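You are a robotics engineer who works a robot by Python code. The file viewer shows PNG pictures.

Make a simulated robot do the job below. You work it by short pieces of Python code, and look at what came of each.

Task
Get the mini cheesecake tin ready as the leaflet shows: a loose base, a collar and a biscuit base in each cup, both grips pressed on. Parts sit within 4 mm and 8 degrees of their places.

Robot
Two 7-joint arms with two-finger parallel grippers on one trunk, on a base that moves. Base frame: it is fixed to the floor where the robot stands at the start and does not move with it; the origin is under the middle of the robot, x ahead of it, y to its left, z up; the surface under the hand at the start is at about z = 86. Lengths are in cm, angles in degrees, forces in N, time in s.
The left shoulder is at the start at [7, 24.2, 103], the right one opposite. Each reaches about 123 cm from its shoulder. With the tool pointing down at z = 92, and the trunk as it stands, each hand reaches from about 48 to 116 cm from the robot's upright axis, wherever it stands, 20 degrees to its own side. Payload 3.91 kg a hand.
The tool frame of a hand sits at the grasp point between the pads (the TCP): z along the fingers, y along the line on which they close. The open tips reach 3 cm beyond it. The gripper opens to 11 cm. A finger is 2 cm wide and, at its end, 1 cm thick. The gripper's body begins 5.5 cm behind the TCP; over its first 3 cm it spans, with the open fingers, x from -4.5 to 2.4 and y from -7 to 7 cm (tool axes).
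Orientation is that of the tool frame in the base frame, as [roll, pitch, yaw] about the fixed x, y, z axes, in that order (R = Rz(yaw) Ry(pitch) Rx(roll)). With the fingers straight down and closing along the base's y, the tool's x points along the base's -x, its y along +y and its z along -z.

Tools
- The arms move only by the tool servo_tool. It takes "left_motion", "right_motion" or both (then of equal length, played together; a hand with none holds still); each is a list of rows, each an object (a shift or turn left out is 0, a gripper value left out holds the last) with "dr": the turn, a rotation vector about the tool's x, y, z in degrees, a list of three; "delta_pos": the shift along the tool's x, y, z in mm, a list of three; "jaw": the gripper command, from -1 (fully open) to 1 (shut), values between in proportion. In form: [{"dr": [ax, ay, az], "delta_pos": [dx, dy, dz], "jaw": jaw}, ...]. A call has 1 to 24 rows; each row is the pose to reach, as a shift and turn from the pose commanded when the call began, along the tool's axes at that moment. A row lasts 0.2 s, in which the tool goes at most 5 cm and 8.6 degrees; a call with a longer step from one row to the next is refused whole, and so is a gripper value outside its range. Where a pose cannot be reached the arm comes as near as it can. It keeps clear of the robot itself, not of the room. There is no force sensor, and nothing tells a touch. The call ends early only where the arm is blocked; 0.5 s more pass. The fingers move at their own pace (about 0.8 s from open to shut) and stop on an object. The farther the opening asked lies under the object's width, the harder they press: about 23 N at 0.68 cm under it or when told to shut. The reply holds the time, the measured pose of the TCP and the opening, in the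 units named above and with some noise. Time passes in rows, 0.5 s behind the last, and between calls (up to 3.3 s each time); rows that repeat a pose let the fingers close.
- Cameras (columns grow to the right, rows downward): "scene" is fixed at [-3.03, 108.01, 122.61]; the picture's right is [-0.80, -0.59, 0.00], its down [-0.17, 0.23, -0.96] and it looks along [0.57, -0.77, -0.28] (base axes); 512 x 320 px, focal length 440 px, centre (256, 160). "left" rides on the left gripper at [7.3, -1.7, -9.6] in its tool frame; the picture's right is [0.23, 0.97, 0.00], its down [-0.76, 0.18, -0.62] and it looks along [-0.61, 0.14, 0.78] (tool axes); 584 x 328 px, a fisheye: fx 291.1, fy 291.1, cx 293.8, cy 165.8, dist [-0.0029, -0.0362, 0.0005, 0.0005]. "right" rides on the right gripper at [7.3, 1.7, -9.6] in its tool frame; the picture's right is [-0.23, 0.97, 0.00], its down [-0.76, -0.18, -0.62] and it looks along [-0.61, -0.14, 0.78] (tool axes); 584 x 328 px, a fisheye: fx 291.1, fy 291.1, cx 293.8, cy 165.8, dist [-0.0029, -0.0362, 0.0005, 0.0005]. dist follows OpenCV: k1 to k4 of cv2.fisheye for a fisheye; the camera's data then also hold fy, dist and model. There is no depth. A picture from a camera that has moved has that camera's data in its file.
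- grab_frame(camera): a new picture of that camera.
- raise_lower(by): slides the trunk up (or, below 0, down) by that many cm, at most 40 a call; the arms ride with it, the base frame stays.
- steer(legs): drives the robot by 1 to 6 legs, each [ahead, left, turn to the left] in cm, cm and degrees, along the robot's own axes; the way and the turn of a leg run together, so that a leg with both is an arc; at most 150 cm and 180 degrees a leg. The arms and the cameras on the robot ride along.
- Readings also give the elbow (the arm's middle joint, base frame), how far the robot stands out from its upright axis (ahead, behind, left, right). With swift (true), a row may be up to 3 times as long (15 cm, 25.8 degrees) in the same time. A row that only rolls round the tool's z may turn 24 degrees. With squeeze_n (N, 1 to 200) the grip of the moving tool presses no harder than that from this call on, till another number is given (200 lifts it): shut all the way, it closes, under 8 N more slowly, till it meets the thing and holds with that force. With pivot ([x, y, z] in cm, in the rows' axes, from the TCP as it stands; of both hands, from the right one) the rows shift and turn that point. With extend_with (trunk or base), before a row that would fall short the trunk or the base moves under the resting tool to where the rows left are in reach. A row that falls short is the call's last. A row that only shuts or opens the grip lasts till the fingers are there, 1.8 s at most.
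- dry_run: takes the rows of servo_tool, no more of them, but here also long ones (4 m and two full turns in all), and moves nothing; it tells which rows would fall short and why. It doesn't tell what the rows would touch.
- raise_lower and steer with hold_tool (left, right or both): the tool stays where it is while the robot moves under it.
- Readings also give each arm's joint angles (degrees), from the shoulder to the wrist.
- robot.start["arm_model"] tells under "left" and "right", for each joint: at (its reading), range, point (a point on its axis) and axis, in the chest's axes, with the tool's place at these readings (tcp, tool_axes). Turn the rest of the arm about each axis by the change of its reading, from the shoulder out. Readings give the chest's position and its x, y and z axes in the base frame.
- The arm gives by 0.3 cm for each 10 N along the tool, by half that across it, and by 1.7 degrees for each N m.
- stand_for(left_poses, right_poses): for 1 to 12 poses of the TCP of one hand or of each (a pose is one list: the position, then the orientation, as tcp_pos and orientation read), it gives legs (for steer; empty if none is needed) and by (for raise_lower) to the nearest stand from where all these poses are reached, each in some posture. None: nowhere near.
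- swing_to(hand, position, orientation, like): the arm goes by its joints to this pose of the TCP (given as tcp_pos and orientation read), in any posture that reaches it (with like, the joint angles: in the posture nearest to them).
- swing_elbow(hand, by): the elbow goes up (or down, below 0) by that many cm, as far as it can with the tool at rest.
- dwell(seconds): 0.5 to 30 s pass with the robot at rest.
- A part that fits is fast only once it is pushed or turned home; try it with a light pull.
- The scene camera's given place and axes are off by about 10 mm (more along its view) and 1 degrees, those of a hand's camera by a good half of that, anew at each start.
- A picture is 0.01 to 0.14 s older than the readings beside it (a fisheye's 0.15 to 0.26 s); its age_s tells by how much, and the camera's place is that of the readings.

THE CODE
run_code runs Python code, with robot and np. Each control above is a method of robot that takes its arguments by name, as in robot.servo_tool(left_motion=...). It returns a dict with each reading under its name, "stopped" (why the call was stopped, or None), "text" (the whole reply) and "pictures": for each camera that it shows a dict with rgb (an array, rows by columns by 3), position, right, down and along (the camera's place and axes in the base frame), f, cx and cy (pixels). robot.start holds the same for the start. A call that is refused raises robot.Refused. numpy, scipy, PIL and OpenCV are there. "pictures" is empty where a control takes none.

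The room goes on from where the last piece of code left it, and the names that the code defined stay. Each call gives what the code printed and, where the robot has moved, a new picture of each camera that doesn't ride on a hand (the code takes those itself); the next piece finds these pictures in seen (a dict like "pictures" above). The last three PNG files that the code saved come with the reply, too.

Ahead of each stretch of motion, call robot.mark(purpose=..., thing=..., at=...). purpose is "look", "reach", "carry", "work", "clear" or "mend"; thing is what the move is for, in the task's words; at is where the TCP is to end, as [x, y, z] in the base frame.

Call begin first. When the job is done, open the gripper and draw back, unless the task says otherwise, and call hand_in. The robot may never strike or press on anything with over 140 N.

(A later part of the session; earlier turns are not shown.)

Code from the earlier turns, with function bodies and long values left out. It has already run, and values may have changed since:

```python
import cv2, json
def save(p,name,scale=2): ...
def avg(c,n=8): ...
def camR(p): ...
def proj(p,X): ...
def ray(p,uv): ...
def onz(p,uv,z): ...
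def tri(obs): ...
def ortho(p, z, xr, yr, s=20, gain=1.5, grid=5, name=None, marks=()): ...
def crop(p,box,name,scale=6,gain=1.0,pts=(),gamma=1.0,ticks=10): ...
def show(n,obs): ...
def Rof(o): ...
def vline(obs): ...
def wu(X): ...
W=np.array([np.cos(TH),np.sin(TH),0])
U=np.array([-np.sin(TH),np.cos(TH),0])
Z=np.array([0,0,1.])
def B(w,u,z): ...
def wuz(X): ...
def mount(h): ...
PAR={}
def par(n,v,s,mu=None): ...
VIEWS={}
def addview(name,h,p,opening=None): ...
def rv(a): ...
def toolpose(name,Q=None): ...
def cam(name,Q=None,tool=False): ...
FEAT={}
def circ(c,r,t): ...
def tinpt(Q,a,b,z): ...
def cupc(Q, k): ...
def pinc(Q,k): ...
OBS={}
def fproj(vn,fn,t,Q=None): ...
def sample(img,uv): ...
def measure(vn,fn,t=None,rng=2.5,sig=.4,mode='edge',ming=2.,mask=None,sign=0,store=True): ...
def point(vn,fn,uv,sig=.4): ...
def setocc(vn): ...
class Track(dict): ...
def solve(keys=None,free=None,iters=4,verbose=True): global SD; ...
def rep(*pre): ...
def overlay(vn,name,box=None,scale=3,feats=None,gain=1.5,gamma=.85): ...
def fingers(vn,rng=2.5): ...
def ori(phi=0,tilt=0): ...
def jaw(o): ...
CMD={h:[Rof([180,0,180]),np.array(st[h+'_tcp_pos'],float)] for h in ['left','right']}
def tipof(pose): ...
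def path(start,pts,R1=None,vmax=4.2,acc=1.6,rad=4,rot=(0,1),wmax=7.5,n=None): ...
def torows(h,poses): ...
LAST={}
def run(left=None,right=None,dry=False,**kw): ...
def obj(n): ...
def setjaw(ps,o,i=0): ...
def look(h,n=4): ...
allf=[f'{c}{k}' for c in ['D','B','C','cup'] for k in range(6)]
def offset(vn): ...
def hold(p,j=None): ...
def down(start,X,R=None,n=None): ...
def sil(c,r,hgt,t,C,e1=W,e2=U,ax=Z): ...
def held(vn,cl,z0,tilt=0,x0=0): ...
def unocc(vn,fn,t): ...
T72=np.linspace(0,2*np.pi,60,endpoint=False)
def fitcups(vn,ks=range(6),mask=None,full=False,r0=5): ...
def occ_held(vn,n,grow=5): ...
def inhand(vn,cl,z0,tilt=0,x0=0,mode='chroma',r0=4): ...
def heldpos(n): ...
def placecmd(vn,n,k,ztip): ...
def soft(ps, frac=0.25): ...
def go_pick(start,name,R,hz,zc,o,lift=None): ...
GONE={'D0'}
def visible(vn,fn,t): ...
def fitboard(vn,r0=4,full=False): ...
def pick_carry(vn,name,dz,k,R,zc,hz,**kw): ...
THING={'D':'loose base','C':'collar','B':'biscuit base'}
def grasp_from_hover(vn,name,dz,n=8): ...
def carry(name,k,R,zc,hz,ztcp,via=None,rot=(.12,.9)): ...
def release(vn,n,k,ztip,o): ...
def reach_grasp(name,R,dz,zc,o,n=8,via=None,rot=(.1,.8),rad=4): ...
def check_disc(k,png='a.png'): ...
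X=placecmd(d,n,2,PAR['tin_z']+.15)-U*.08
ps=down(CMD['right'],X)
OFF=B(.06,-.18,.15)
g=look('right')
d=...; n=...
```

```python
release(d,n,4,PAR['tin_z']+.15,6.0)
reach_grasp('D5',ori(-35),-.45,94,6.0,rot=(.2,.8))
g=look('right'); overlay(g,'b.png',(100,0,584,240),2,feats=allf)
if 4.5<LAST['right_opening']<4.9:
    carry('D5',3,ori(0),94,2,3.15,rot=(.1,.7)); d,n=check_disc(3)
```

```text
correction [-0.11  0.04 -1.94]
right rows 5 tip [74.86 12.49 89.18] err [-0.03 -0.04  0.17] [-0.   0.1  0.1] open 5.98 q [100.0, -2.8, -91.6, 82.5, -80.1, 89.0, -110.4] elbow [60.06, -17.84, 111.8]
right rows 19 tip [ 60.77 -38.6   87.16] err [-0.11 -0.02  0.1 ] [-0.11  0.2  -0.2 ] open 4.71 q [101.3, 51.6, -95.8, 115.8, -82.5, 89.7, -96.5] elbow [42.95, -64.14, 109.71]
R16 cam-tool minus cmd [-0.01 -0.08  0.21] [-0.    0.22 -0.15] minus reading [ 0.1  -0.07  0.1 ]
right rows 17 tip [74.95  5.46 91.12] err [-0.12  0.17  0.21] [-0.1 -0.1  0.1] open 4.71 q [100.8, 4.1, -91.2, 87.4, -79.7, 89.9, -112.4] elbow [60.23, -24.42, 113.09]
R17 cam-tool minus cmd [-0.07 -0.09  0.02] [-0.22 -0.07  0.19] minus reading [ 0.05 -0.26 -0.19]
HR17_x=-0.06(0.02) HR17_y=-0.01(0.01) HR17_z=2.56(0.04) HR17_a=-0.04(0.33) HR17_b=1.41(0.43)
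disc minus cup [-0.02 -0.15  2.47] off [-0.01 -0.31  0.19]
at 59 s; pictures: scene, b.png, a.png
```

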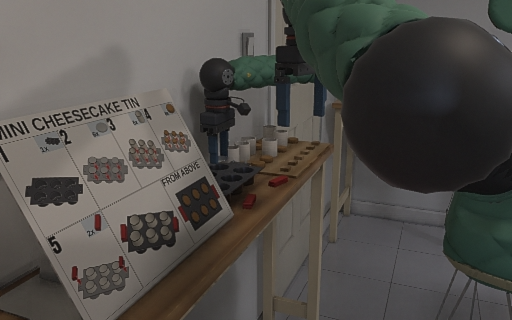

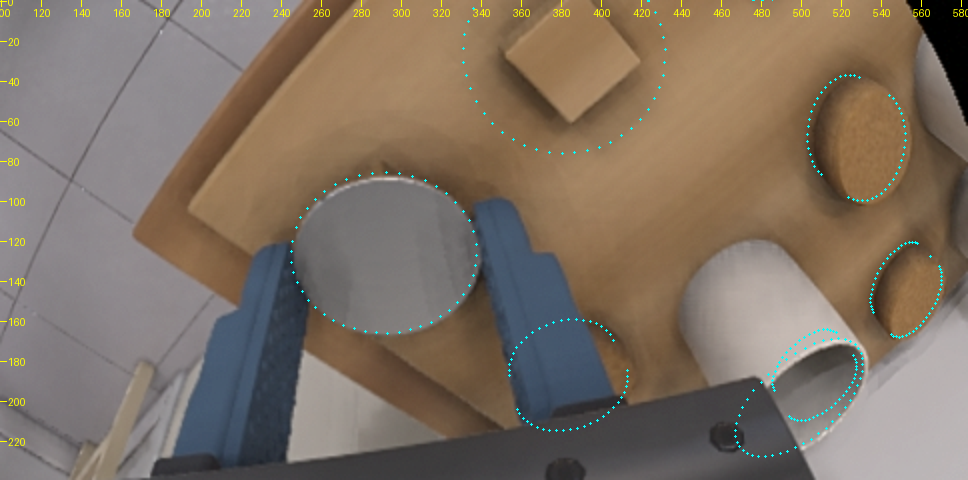

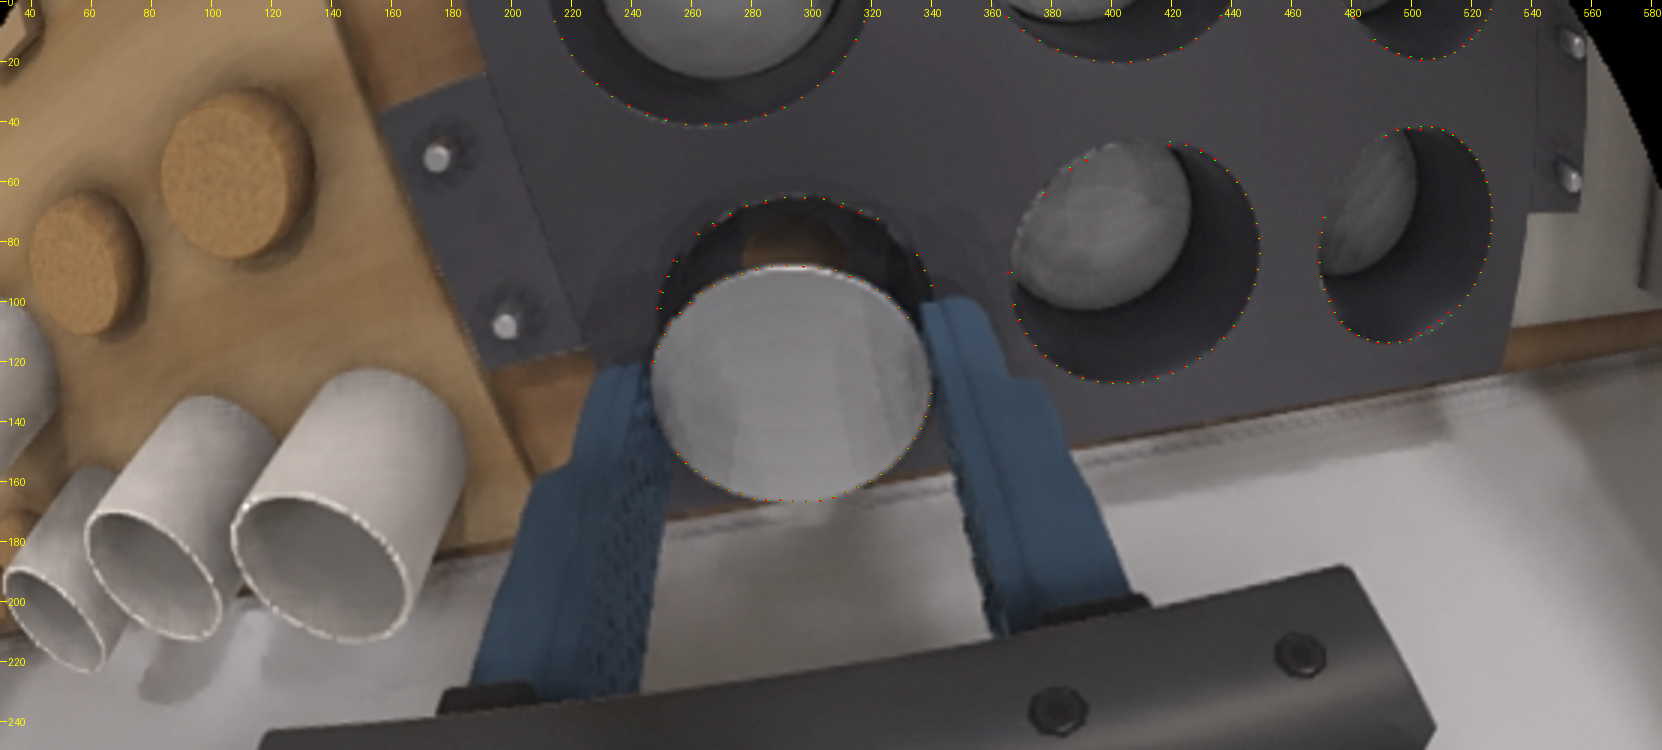

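```python
release(d,n,3,PAR['tin_z']+.15,5.8)
par('C_h',5,.2); par('C_ro',2.38,.05)
def camside(c,C,lim=65):
    a0=np.arctan2((C-c)@U,(C-c)@W); return a0+np.radians(np.linspace(-lim,lim,16))
for k in range(6):
    FEAT[f'C{k}b']=(lambda Q,t,v,k=k: circ(B(Q[f'C{k}_w'],Q[f'C{k}_u'],Q['C_z']-Q['C_h']),Q['C_ro'],t),False)
def visible(vn,fn,t):
    ok=unocc(vn,fn,t); c=cam(vn); X=FEAT[fn][0](PAR,t,VIEWS[vn]); d=X-c['position']
    ok&=(d@c['along'])>0.45*np.linalg.norm(d,axis=1)
    for k in range(6):
        if f'C{k}' in GONE or fn[:2]==f'C{k}': continue
        o=obj(f'C{k}')
        for s in np.linspace(0,1,40):
            q=X-d*s*.7; ok&=~((np.hypot(*(q-o)[:,:2].T)<PAR['C_r']+.25)&(q[:,2]<o[2]+.2))
    return ok
def fitboard(vn,r0=4,full=False,extra=()):
    t=np.linspace(0,2*np.pi,48,endpoint=False); names=[f'{c}{k}' for c in 'DBC' for k in range(6) if f'{c}{k}' not in GONE]+list(extra)
    for rng in (r0,2,1.3):
        for fn in names:
            m=visible(vn,fn,t)
            if m.sum()<12: OBS.pop((vn,fn),None)
            else: measure(vn,fn,t,rng=rng,sig={'D':.5,'B':1.,'C':.6}[fn[0]],mask=m,mode={'D':'chroma','B':'edge','C':'ridge'}[fn[0]])
            if fn[0]=='C':
                tb=camside(obj(fn),cam(vn)['position']); measure(vn,fn+'b',tb,rng=rng,sig=.7,mask=visible(vn,fn+'b',tb),mode='chroma',ming=4)
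        here={k[1][:2] for k in OBS if k[0]==vn and k[1][0] in 'DBC'}
        keys=[k for k in OBS if k[1][:2] in here or (k[0]==vn and k[1][:3]=='cup')]
        solve(keys,free=lambda s:s.startswith(vn+'_') or s[:2] in here,verbose=False,iters=3)
    if full: solve(iters=3)
    print(vn,'seen',sorted(here),'off',wuz(offset(vn)).round(2) if 'cmd' in VIEWS[vn] else '')
for vn in ['R0','R7','R9','R12','R14','R16','R17','R15']: fitboard(vn)
solve(iters=3); rep('right','tin','B','C','D_','f_')
overlay('R0','a.png',(220,0,500,170),6); overlay('R14','b.png',(380,0,584,240),5); overlay('R17','c.png',(0,0,240,240),5)
```

```text
correction [ 0.02  0.15 -1.89]
right rows 5 tip [74.97  5.61 89.23] err [-0.11 -0.04  0.11] [-0.1 -0.   0.1] open 5.79 q [99.8, 3.8, -91.9, 87.4, -80.6, 89.1, -112.3] elbow [60.61, -24.22, 112.2]
R0 seen ['B0', 'B1', 'B2', 'B3', 'B4', 'B5', 'C0', 'C1', 'C3', 'C4', 'C5', 'D1', 'D2', 'D3', 'D4', 'D5'] off 
R7 seen ['B0', 'C0', 'C1', 'C3', 'D1', 'D2'] off [-0.09 -0.19  0.13]
R9 seen ['B0', 'B1', 'C0', 'C1', 'C3'] off [-0.12  0.03  0.2 ]
R12 seen ['B1', 'C1', 'C3'] off [-0.04 -0.25  0.1 ]
R14 seen ['B2', 'B4', 'C3', 'C4'] off [-0.13 -0.09  0.12]
R16 seen ['B2', 'B4', 'C2', 'C4'] off [-0.09 -0.13  0.09]
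R17 seen ['B0', 'B1', 'B4', 'B5', 'C0', 'C1', 'C2', 'C3', 'C5'] off [-0.01 -0.29  0.11]
R15 seen ['B0', 'B1', 'B4', 'C0', 'C1', 'C2', 'C3'] off [ 0.05 -0.22  0.23]
median |res| px 0.173 n 5090
right_t0=-0.11(0.01) right_r0=-0.66(0.04) right_t1=-0.07(0.03) right_r1=0.51(0.04) right_t2=-0.79(0.04) right_r2=0.22(0.04) tin_w=71.51(0.03) tin_u=12.36(0.02) tin_a=-0.35(0.05) tin_z=89.25(0.06) tin_pu=6.98(0.01) tin_pw=6.98(0.01) D_z=87.72(0.06) D_r=2.42(0.01) B_z=88.03(0.06) B_r=1.87(0.01) B0_w=68.43(0.03) B0_u=-6.21(0.02) B1_w=68.42(0.03) B1_u=-12.59(0.03) B2_w=68.38(0.03) B2_u=-25.41(0.03) B3_w=68.41(0.06) B3_u=-38.29(0.06) B4_w=76.83(0.04) B4_u=-25.28(0.04) B5_w=77.05(0.05) B5_u=-31.03(0.05) C_z=91.63(0.06) C_r=2.31(0.00) C0_w=76.93(0.03) C0_u=-6.26(0.02) C1_w=76.06(0.03) C1_u=-12.13(0.03) C2_w=76.88(0.03) C2_u=-19.04(0.04) C3_w=69.89(0.03) C3_u=-19.35(0.03) C4_w=70.73(0.04) C4_u=-32.22(0.04) C5_w=76.72(0.05) C5_u=-38.25(0.05) f_x=0.97(0.00) f_z=3.01(0.05) f_o=0.07(0.01) D_h=0.15(0.02) B_h=1.38(0.02) C_h=4.97(0.02) C_ro=2.38(0.01)
at 60 s; pictures: scene, a.png, b.png, c.png
```

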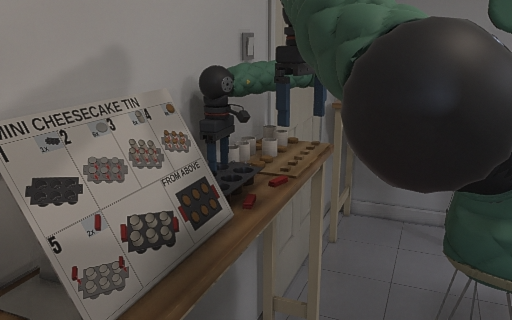

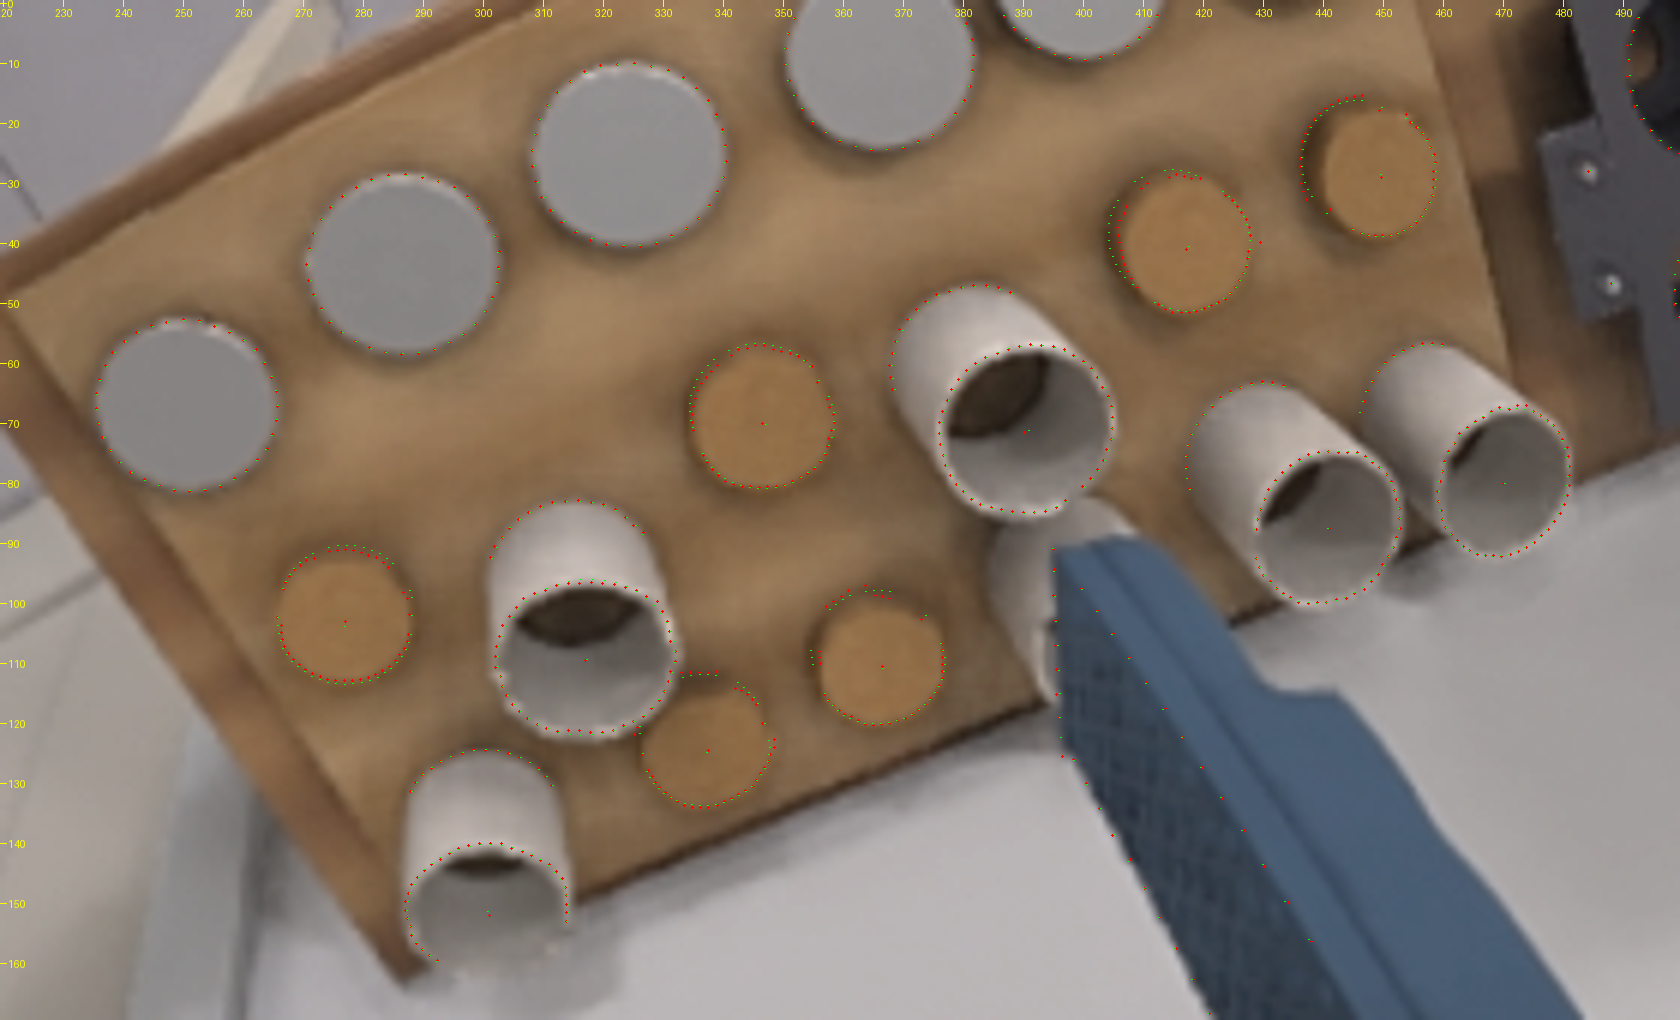

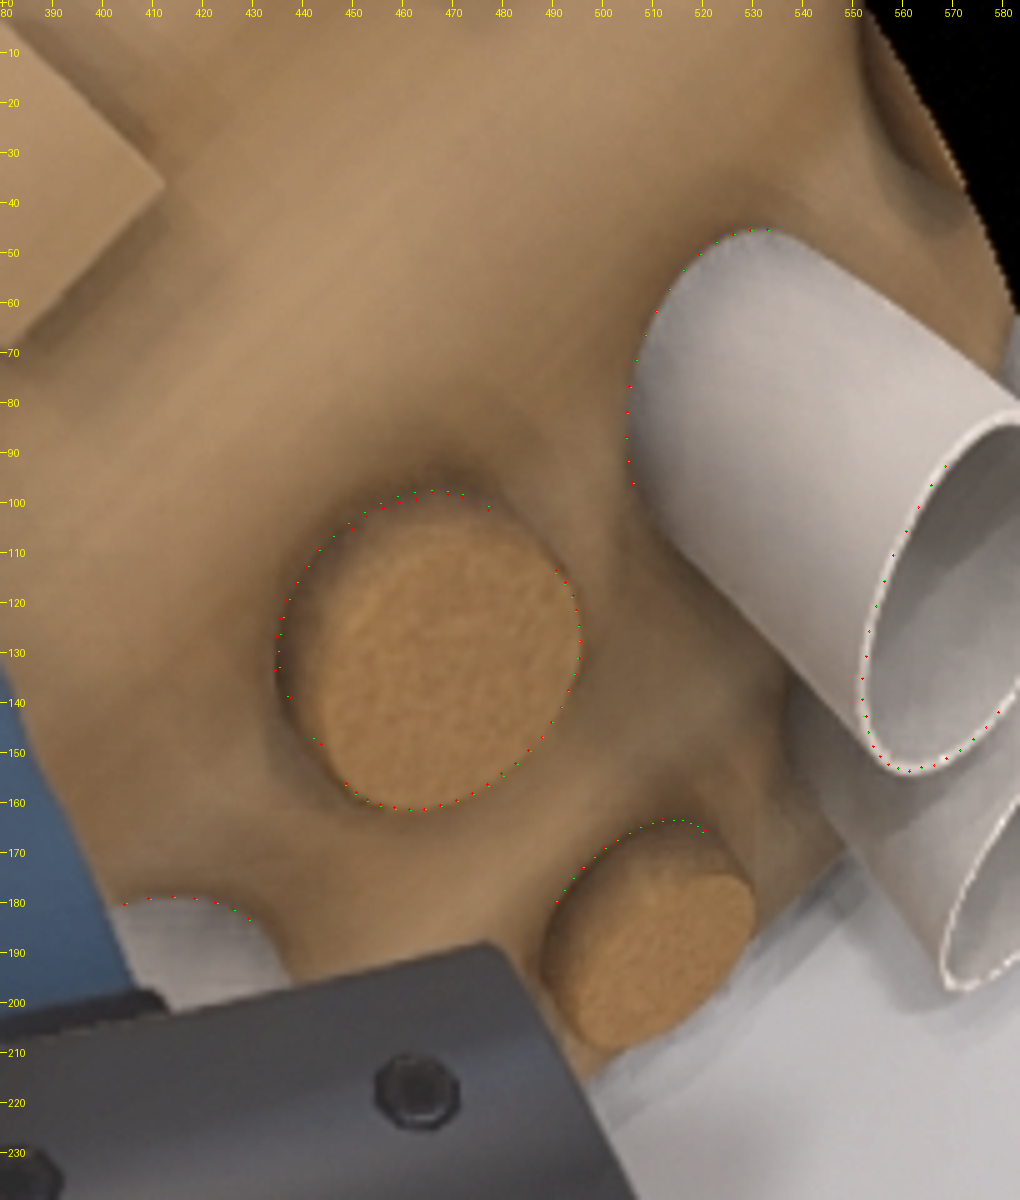

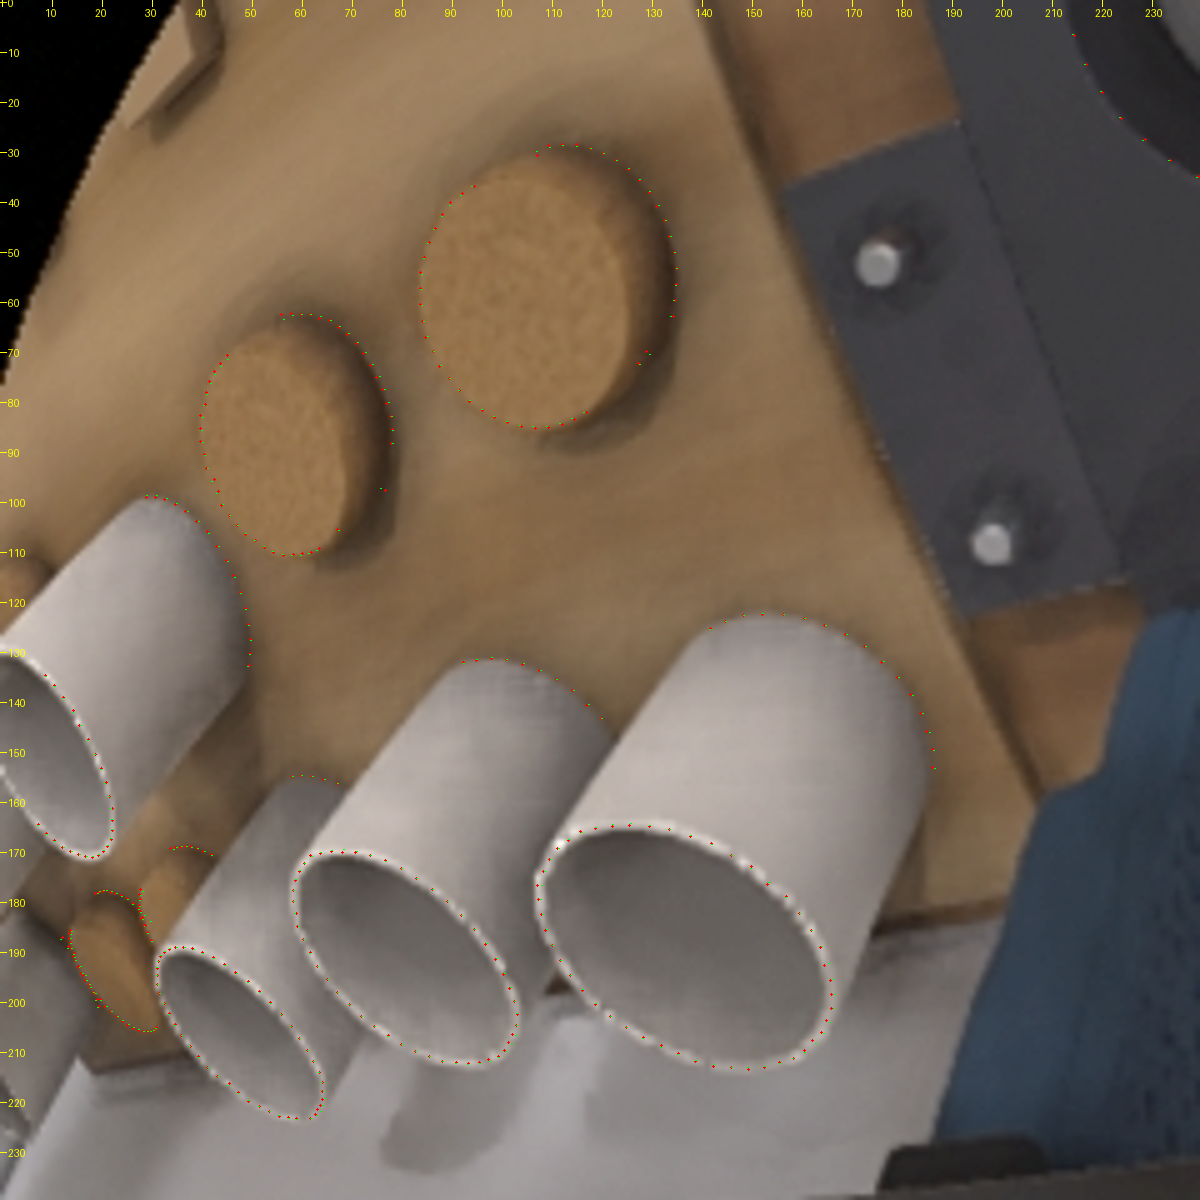

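```python
def boxpts(x,y,z,n=(5,5,7)):
    g=np.stack(np.meshgrid(np.linspace(*x,n[0]),np.linspace(*y,n[1]),np.linspace(*z,n[2])),-1).reshape(-1,3); return g
sph=np.random.RandomState(0).randn(200,3); sph/=np.linalg.norm(sph,axis=1,keepdims=True)
def handpts(o,h='right'):
    s=1 if h=='right' else -1; f=[]
    for e in (-1,1):
        f.append(boxpts((-1,1),(e*o/2,e*(o/2+1.05)),(.2,3),(5,3,10))); f.append(boxpts((-1,1),(e*o/2,e*(o/2+1.45)),(-5.5,.2),(3,2,10)))
    b=[boxpts((-4.5,2.4),(-max(5.6,o/2+1.5),max(5.6,o/2+1.5)),(-11,-5.5),(7,9,5)),np.array([8.2,1.9*s,-10.7])+2.3*sph,np.array([0,0,-19])+5*sph,np.array([0,0,-14])+3.6*sph]
    return np.vstack(f),np.vstack(b)
PLACED={}
def clear(ps,o,skip=(),h='right',load=None):
    f,b=handpts(o,h); out={}
    if load is not None: f=np.vstack([f,load])
    def upd(k,v,i):
        if k not in out or v<out[k][0]: out[k]=(round(float(v),2),i)
    for i,p in enumerate(ps):
        X=np.vstack([f,b])@p[0].T+p[1]+OFF; q=wuz(X)
        upd('wall',81.6-q[:,0].max(),i)
        sw=(np.abs(q[:,1]+31)<5)&(np.abs(q[:,2]-119)<6)
        if sw.any(): upd('switch',79.5-q[sw,0].max(),i)
        a,bb=np.array([61.,86.1]),np.array([76.05,112.]); s=np.clip(((q[:,[0,2]]-a)@(bb-a))/((bb-a)@(bb-a)),0,1)
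        upd('leaflet',np.hypot(np.maximum(np.linalg.norm(q[:,[0,2]]-a-s[:,None]*(bb-a),axis=1)-.3,0),np.maximum(26.8-q[:,1],0)).min(),i)
        cyl=[(n,obj(n),2.4 if n[0]=='C' else 1.9) for n in [f'{c}{k}' for c in 'CB' for k in range(6)] if n not in GONE]+[(n,c,2.4) for n,c in PLACED.items()]
        for n,c,r in cyl:
            if n in skip: continue
            dr=np.hypot(*(X-c)[:,:2].T)-r; dz=X[:,2]-c[2]
            upd(n,np.where((dr<0)&(dz<0),np.maximum(dr,dz),np.hypot(np.maximum(dr,0),np.maximum(dz,0))).min(),i)
    print({k:v for k,v in out.items() if v[0]<2.5})
for phi in (25,30,35,40):
    for al in (12,16,20):
        R=ori(phi,al); print(phi,al,end=' '); clear([[R,obj('C1')-Z*1.5-3*R[:,2]-OFF]],5.6,['C1'])
for nme in ('C0','C2','C5'):
    R=ori(0,14); print(nme,end=' '); clear([[R,obj(nme)-Z*1.5-3*R[:,2]-OFF]],5.8,[nme])
```

```text
25 12 {'wall': (0.78, 0), 'C0': (0.14, 0), 'C2': (0.49, 0)}
25 16 {'wall': (1.37, 0), 'C0': (0.16, 0), 'C2': (0.44, 0)}
25 20 {'wall': (1.97, 0), 'C0': (0.18, 0), 'C2': (0.42, 0)}
30 12 {'wall': (0.45, 0), 'C0': (0.43, 0), 'C2': (0.5, 0)}
30 16 {'wall': (1.02, 0), 'C0': (0.44, 0), 'C2': (0.44, 0)}
30 20 {'wall': (1.59, 0), 'C0': (0.46, 0), 'C2': (0.4, 0)}
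35 12 {'wall': (0.17, 0), 'C0': (0.74, 0), 'C2': (0.59, 0)}
35 16 {'wall': (0.7, 0), 'C0': (0.75, 0), 'C2': (0.51, 0)}
35 20 {'wall': (1.24, 0), 'C0': (0.77, 0), 'C2': (0.44, 0)}
40 12 {'wall': (-0.08, 0), 'C0': (1.06, 0), 'C2': (0.75, 0)}
40 16 {'wall': (0.42, 0), 'C0': (1.08, 0), 'C2': (0.66, 0)}
40 20 {'wall': (0.92, 0), 'C0': (1.1, 0), 'C2': (0.54, 0)}
C0 {'wall': (2.36, 0), 'C1': (-0.48, 0)}
C2 {'wall': (2.41, 0), 'C1': (0.56, 0), 'B4': (1.95, 0)}
C5 {'C4': (2.45, 0), 'B5': (2.47, 0)}
at 60 s; pictures: none, as the robot has not moved
```

```python
OFFP=B(-.08,-.15,.13); OFF=B(.02,-.22,.17)
R=ori(34,18); t0=tipof(CMD['right']); X=obj('C1')-OFFP
ps=path(CMD['right'],[[t0[0],t0[1],95],[X[0],X[1],95],X+Z*1.5],R,rot=(.1,.9),vmax=3.5); ps=setjaw(soft(ps),5.6,1)
clear(ps,5.8); run(right=ps,dry=True)
robot.mark(purpose='reach',thing='collar',at=(obj('C1')-Z*1.6-3*R[:,2]).tolist())
run(right=ps)
a=look('right'); fitboard(a); overlay(a,'a.png',(30,0,584,250),3)
S1=avg('scene'); crop(S1,(200,40,330,190),'b.png',8,gain=1.7)
```

```text
{'wall': (0.93, 8), 'C0': (1.96, 9), 'C1': (1.34, 9), 'C2': (1.42, 9)}
every row is in reach
right rows 10 tip [ 76.14 -11.98  93.  ] err [-0.06 -0.06  0.05] [ 0.16  0.11 -0.14] open 5.61 q [98.3, 25.8, -87.7, 102.5, -90.1, 77.9, -151.5] elbow [56.94, -44.28, 110.29]
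R18 cam-tool minus cmd [ 0.01 -0.1  -0.02] [ 0.08 -0.   -0.14] minus reading [ 0.07 -0.04 -0.07]
R18 seen ['B0', 'B4', 'B5', 'C0', 'C1', 'C2', 'C3'] off [-0.02 -0.15 -0.  ]
at 62 s; pictures: scene, a.png, b.png
```

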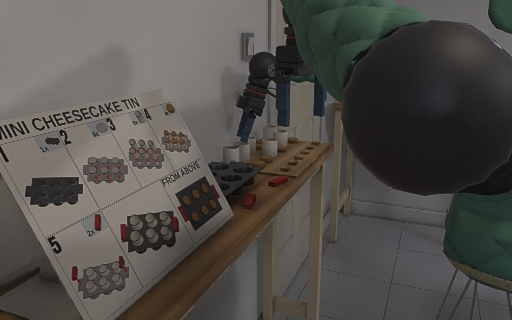

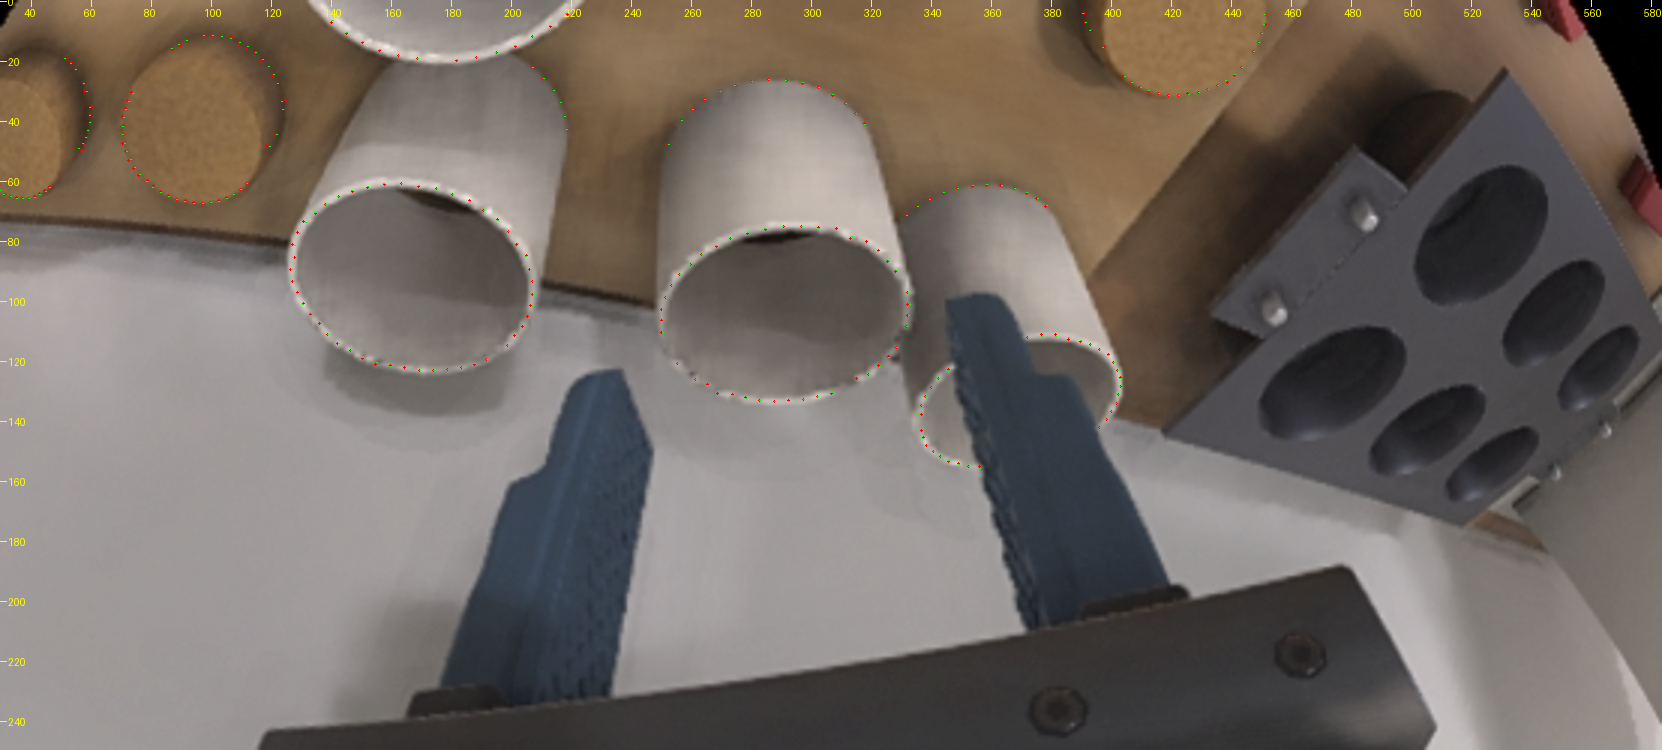

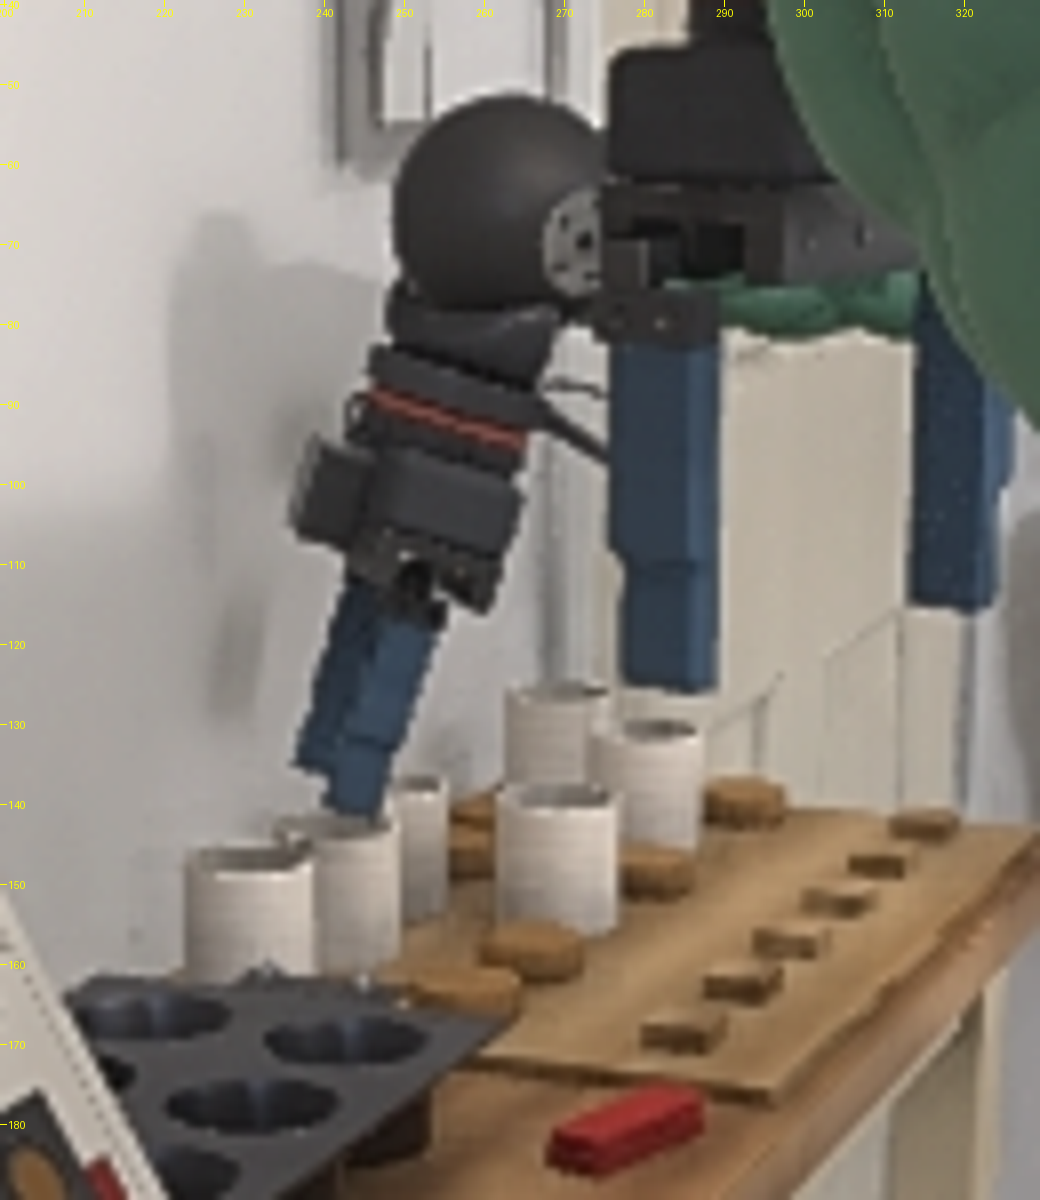

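```python
def collar_load(R,dz=1.6):
    t=np.linspace(0,2*np.pi,24,endpoint=False); X=np.vstack([circ(Z*z,2.38,t) for z in np.linspace(dz-5,dz,4)])
    return X@R+np.array([0,0,3.])
def carry2(name,k,R,zc,zh,zend,rad=2.5,rot=(.2,.8),load=None,o=4.8,shift=0):
    cup=cupc(PAR,k); t0=tipof(CMD['right']); X=cup-OFF+shift
    ps=soft(path(CMD['right'],[[t0[0],t0[1],zc],[X[0],X[1],zc],[X[0],X[1],zh-OFF[2]]],R,rot=rot,vmax=4,rad=rad,acc=1.4))
    dense=[]
    for p,q in zip(ps[:-1],ps[1:]): dense+=[p,[p[0],(p[1]+q[1])/2]]
    clear(dense+[ps[-1]],o,load=load)
    robot.mark(purpose='carry',thing=THING[name[0]],at=(np.array([cup[0],cup[1],zend])-3*R[:,2]).tolist())
    run(right=ps)
def xh(R): v=R[:,0].copy(); v[2]=0; return v/np.linalg.norm(v)
def inhand_collar(vn,tilt,dz=1.6,x0=.2,r0=6):
    n='H'+vn; Rl=ori(0,tilt).T@np.stack([-W,U,Z],1); c0=np.array([0,0,3.])+Rl@np.array([x0,0,dz])
    par(n+'_x',c0[0],.5); par(n+'_y',0,.05); par(n+'_z',c0[2],.4); par(n+'_a',0,1.); par(n+'_b',0,3.)
    def mk(rk,dep):
        def f(Q,t,v):
            R=rv([Q[n+'_a'],Q[n+'_b'],0])@Rl
            return np.array([Q[n+'_x'],Q[n+'_y'],Q[n+'_z']])-R[:,2]*dep*Q['C_h']+Q[rk]*(np.cos(t)[:,None]*R[:,0]+np.sin(t)[:,None]*R[:,1])
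        return f,True
    FEAT[n]=mk('C_r',0); FEAT[n+'b']=mk('C_ro',1); tb=np.radians(np.linspace(-50,70,20))
    for rng in (r0,2.5,1.3):
        measure(vn,n,T72,rng=rng,mode='ridge',mask=unocc(vn,n,T72)); measure(vn,n+'b',tb,rng=rng,mask=unocc(vn,n+'b',tb),sign=-1)
        solve([k for k in [(vn,n),(vn,n+'b')] if k in OBS],free=lambda s:s.startswith(n),verbose=False)
    rep(n)
    uv=np.vstack([fproj(vn,n,T72),fproj(vn,n+'b',T72)]); m=np.zeros((328,584),np.uint8)
    cv2.fillConvexPoly(m,cv2.convexHull(uv.round().astype(np.int32)),1); VIEWS[vn]['occ']|=cv2.dilate(m,np.ones((5,5),np.uint8))>0
    return n
def occ_placed(vn):
    c=cam(vn); m=np.zeros((328,584),np.uint8)
    for X in PLACED.values():
        uv=proj(c,np.vstack([circ(X,2.5,T72),circ(X-Z*2.0,2.3,T72)])); cv2.fillConvexPoly(m,cv2.convexHull(uv.round().astype(np.int32)),1)
    VIEWS[vn]['occ']|=cv2.dilate(m,np.ones((3,3),np.uint8))>0
def collar_ends(vn,n):
    R,t=toolpose(vn); return [t+R@FEAT[f][0](PAR,T72,None).mean(0) for f in (n,n+'b')]
def check_collar(k,tilt,png='a.png'):
    d=look('right'); n=inhand_collar(d,tilt); occ_placed(d); fitcups(d)
    top,bot=collar_ends(d,n); print('top-cup',wuz(top-cupc(PAR,k)).round(2),'bottom-cup',wuz(bot-cupc(PAR,k)).round(2),'off',wuz(offset(d)).round(2))
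    overlay(d,png,(30,0,584,250),3); return d,n
R=CMD['right'][0]; ps=down(CMD['right'],obj('C1')-Z*1.6-xh(R)*.2-offset(a)); ps+=hold(ps[-1],1.0)
clear(ps,5.6,['C1']); run(right=ps,squeeze_n=8); GONE.add('C1')
g=look('right'); overlay(g,'b.png',(100,0,584,240),2,feats=allf)
if 4.4<LAST['right_opening']<4.9:
    carry2('C1',5,ori(0,18),98,93.8,90,load=collar_load(R),shift=W*.2); d,n=check_collar(5,18)
```

```text
{'wall': (0.83, 3), 'C0': (0.53, 3), 'C2': (0.53, 2)}
right rows 4 tip [ 76.25 -11.88  90.04] err [-0.24 -0.04  0.1 ] [ 0.21  0.02 -0.04] open 4.66 q [96.6, 25.9, -88.6, 103.2, -92.1, 76.5, -151.0] elbow [56.74, -44.67, 108.9]
R19 cam-tool minus cmd [-0.14  0.01  0.11] [ 0.24 -0.15 -0.07] minus reading [0.1  0.05 0.01]
{'wall': (0.83, 4), 'leaflet': (1.88, 24), 'C0': (0.64, 0), 'C2': (0.97, 0)}
right rows 15 tip [75.22 19.54 93.63] err [-0.11  0.04  0.15] [-0.29  0.3   0.21] open 4.66 q [104.7, -7.6, -91.4, 85.3, -93.1, 84.0, -101.8] elbow [58.14, -13.61, 116.51]
R20 cam-tool minus cmd [-0.    0.02  0.31] [-0.26  0.26  0.14] minus reading [ 0.11 -0.02  0.16]
HR20_x=-0.29(0.01) HR20_y=0.00(0.01) HR20_z=1.53(0.02) HR20_a=0.20(0.15) HR20_b=-0.93(0.12)
top-cup [-0.11  0.04  6.12] bottom-cup [-0.04 -0.    1.14] off [-0.12 -0.19  0.26]
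at 68 s; pictures: scene, b.png, a.png
```

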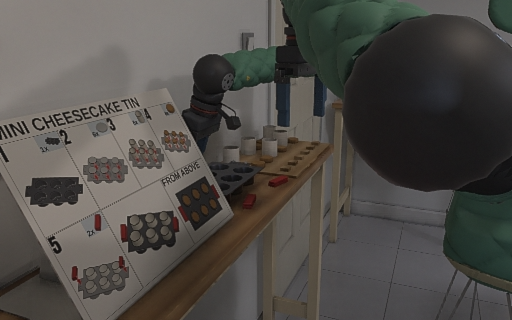

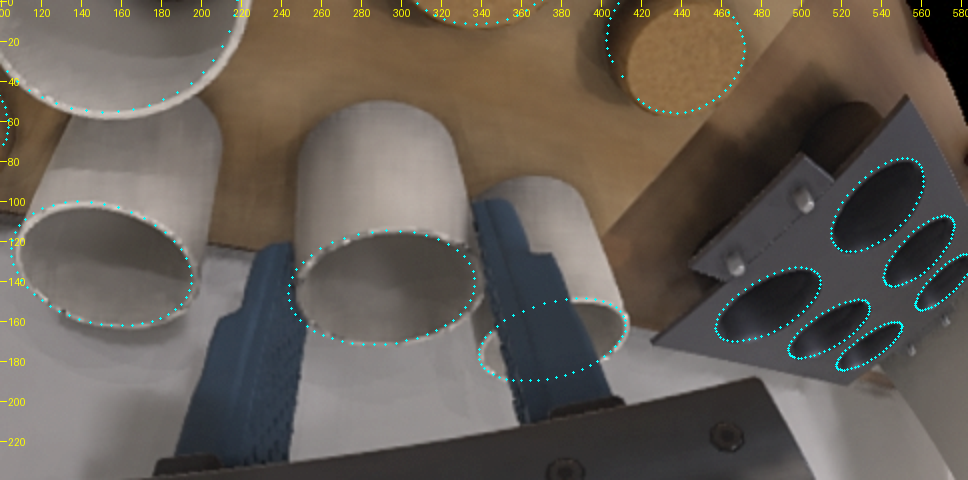

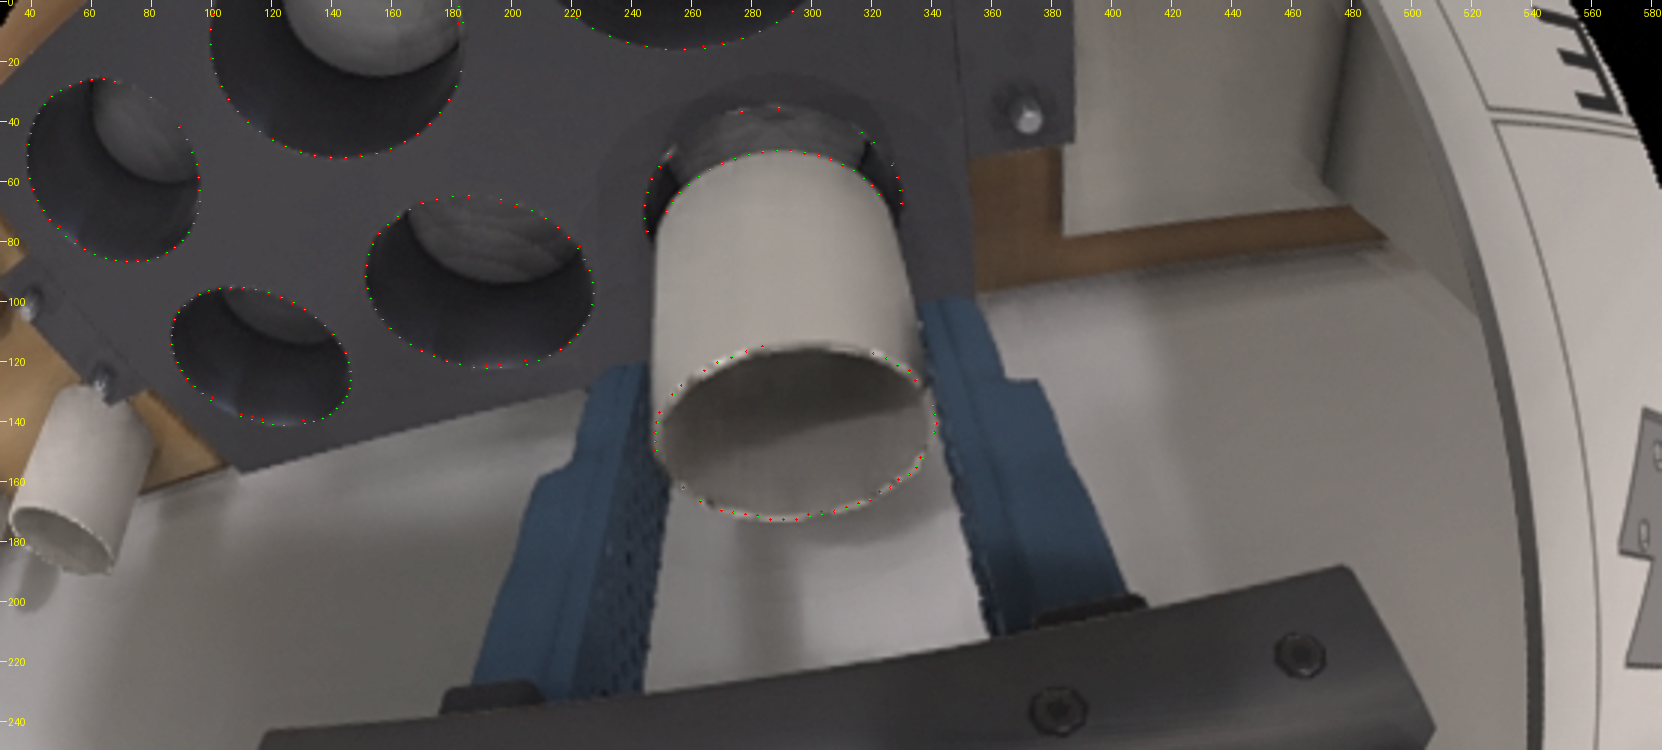

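```python
for k in range(6):
    par(f'S{k}_w',0,.1);par(f'S{k}_u',0,.1);par(f'S{k}_z',-2.7,.5)
    FEAT[f'S{k}']=(lambda Q,t,v,k=k: circ(cupc(Q,k)+B(Q[f'S{k}_w'],Q[f'S{k}_u'],Q[f'S{k}_z']),2.4,t),False)
def incup(vn,fn,k,t,r=2.55):
    c=cam(vn); X=FEAT[fn][0](PAR,t,VIEWS[vn]); dd=c['position']-X; cc=cupc(PAR,k); q=X+dd*((cc[2]-X[:,2])/dd[:,2])[:,None]
    return (np.hypot(*(q-cc)[:,:2].T)<r)&unocc(vn,fn,t)
have={'R8':[0],'R10':[0,1],'R11':[0,1],'R13':[0,1,2],'R15':[0,1,2,5],'R17':[0,1,2,4,5],'R20':[0,1,3,4]}
for rng in (4,2,1.3):
    for vn,ks in have.items():
        for k in ks: measure(vn,f'S{k}',T72,rng=rng,sign=-1,mask=incup(vn,f'S{k}',k,T72))
    solve([k for k in OBS if k[1][0]=='S'],free=lambda s:s[0]=='S',verbose=False)
rep('S'); print(PAR['fl_z']-PAR['tin_z'])
overlay('R15','a.png',(80,0,480,180),4); overlay('R20','b.png',(20,0,260,160),6)
```

```text
S0_w=0.05(0.01) S0_u=-0.01(0.01) S0_z=-2.91(0.01) S1_w=-0.01(0.01) S1_u=0.07(0.01) S1_z=-2.91(0.01) S2_w=-0.05(0.01) S2_u=-0.05(0.01) S2_z=-2.93(0.05) S3_w=-0.02(0.06) S3_u=-0.01(0.08) S3_z=-2.91(0.08) S4_w=0.04(0.01) S4_u=-0.03(0.01) S4_z=-2.94(0.01) S5_w=0.01(0.02) S5_u=-0.03(0.02) S5_z=-2.96(0.03)
-3.030809935790728
at 68 s; pictures: a.png, b.png
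```

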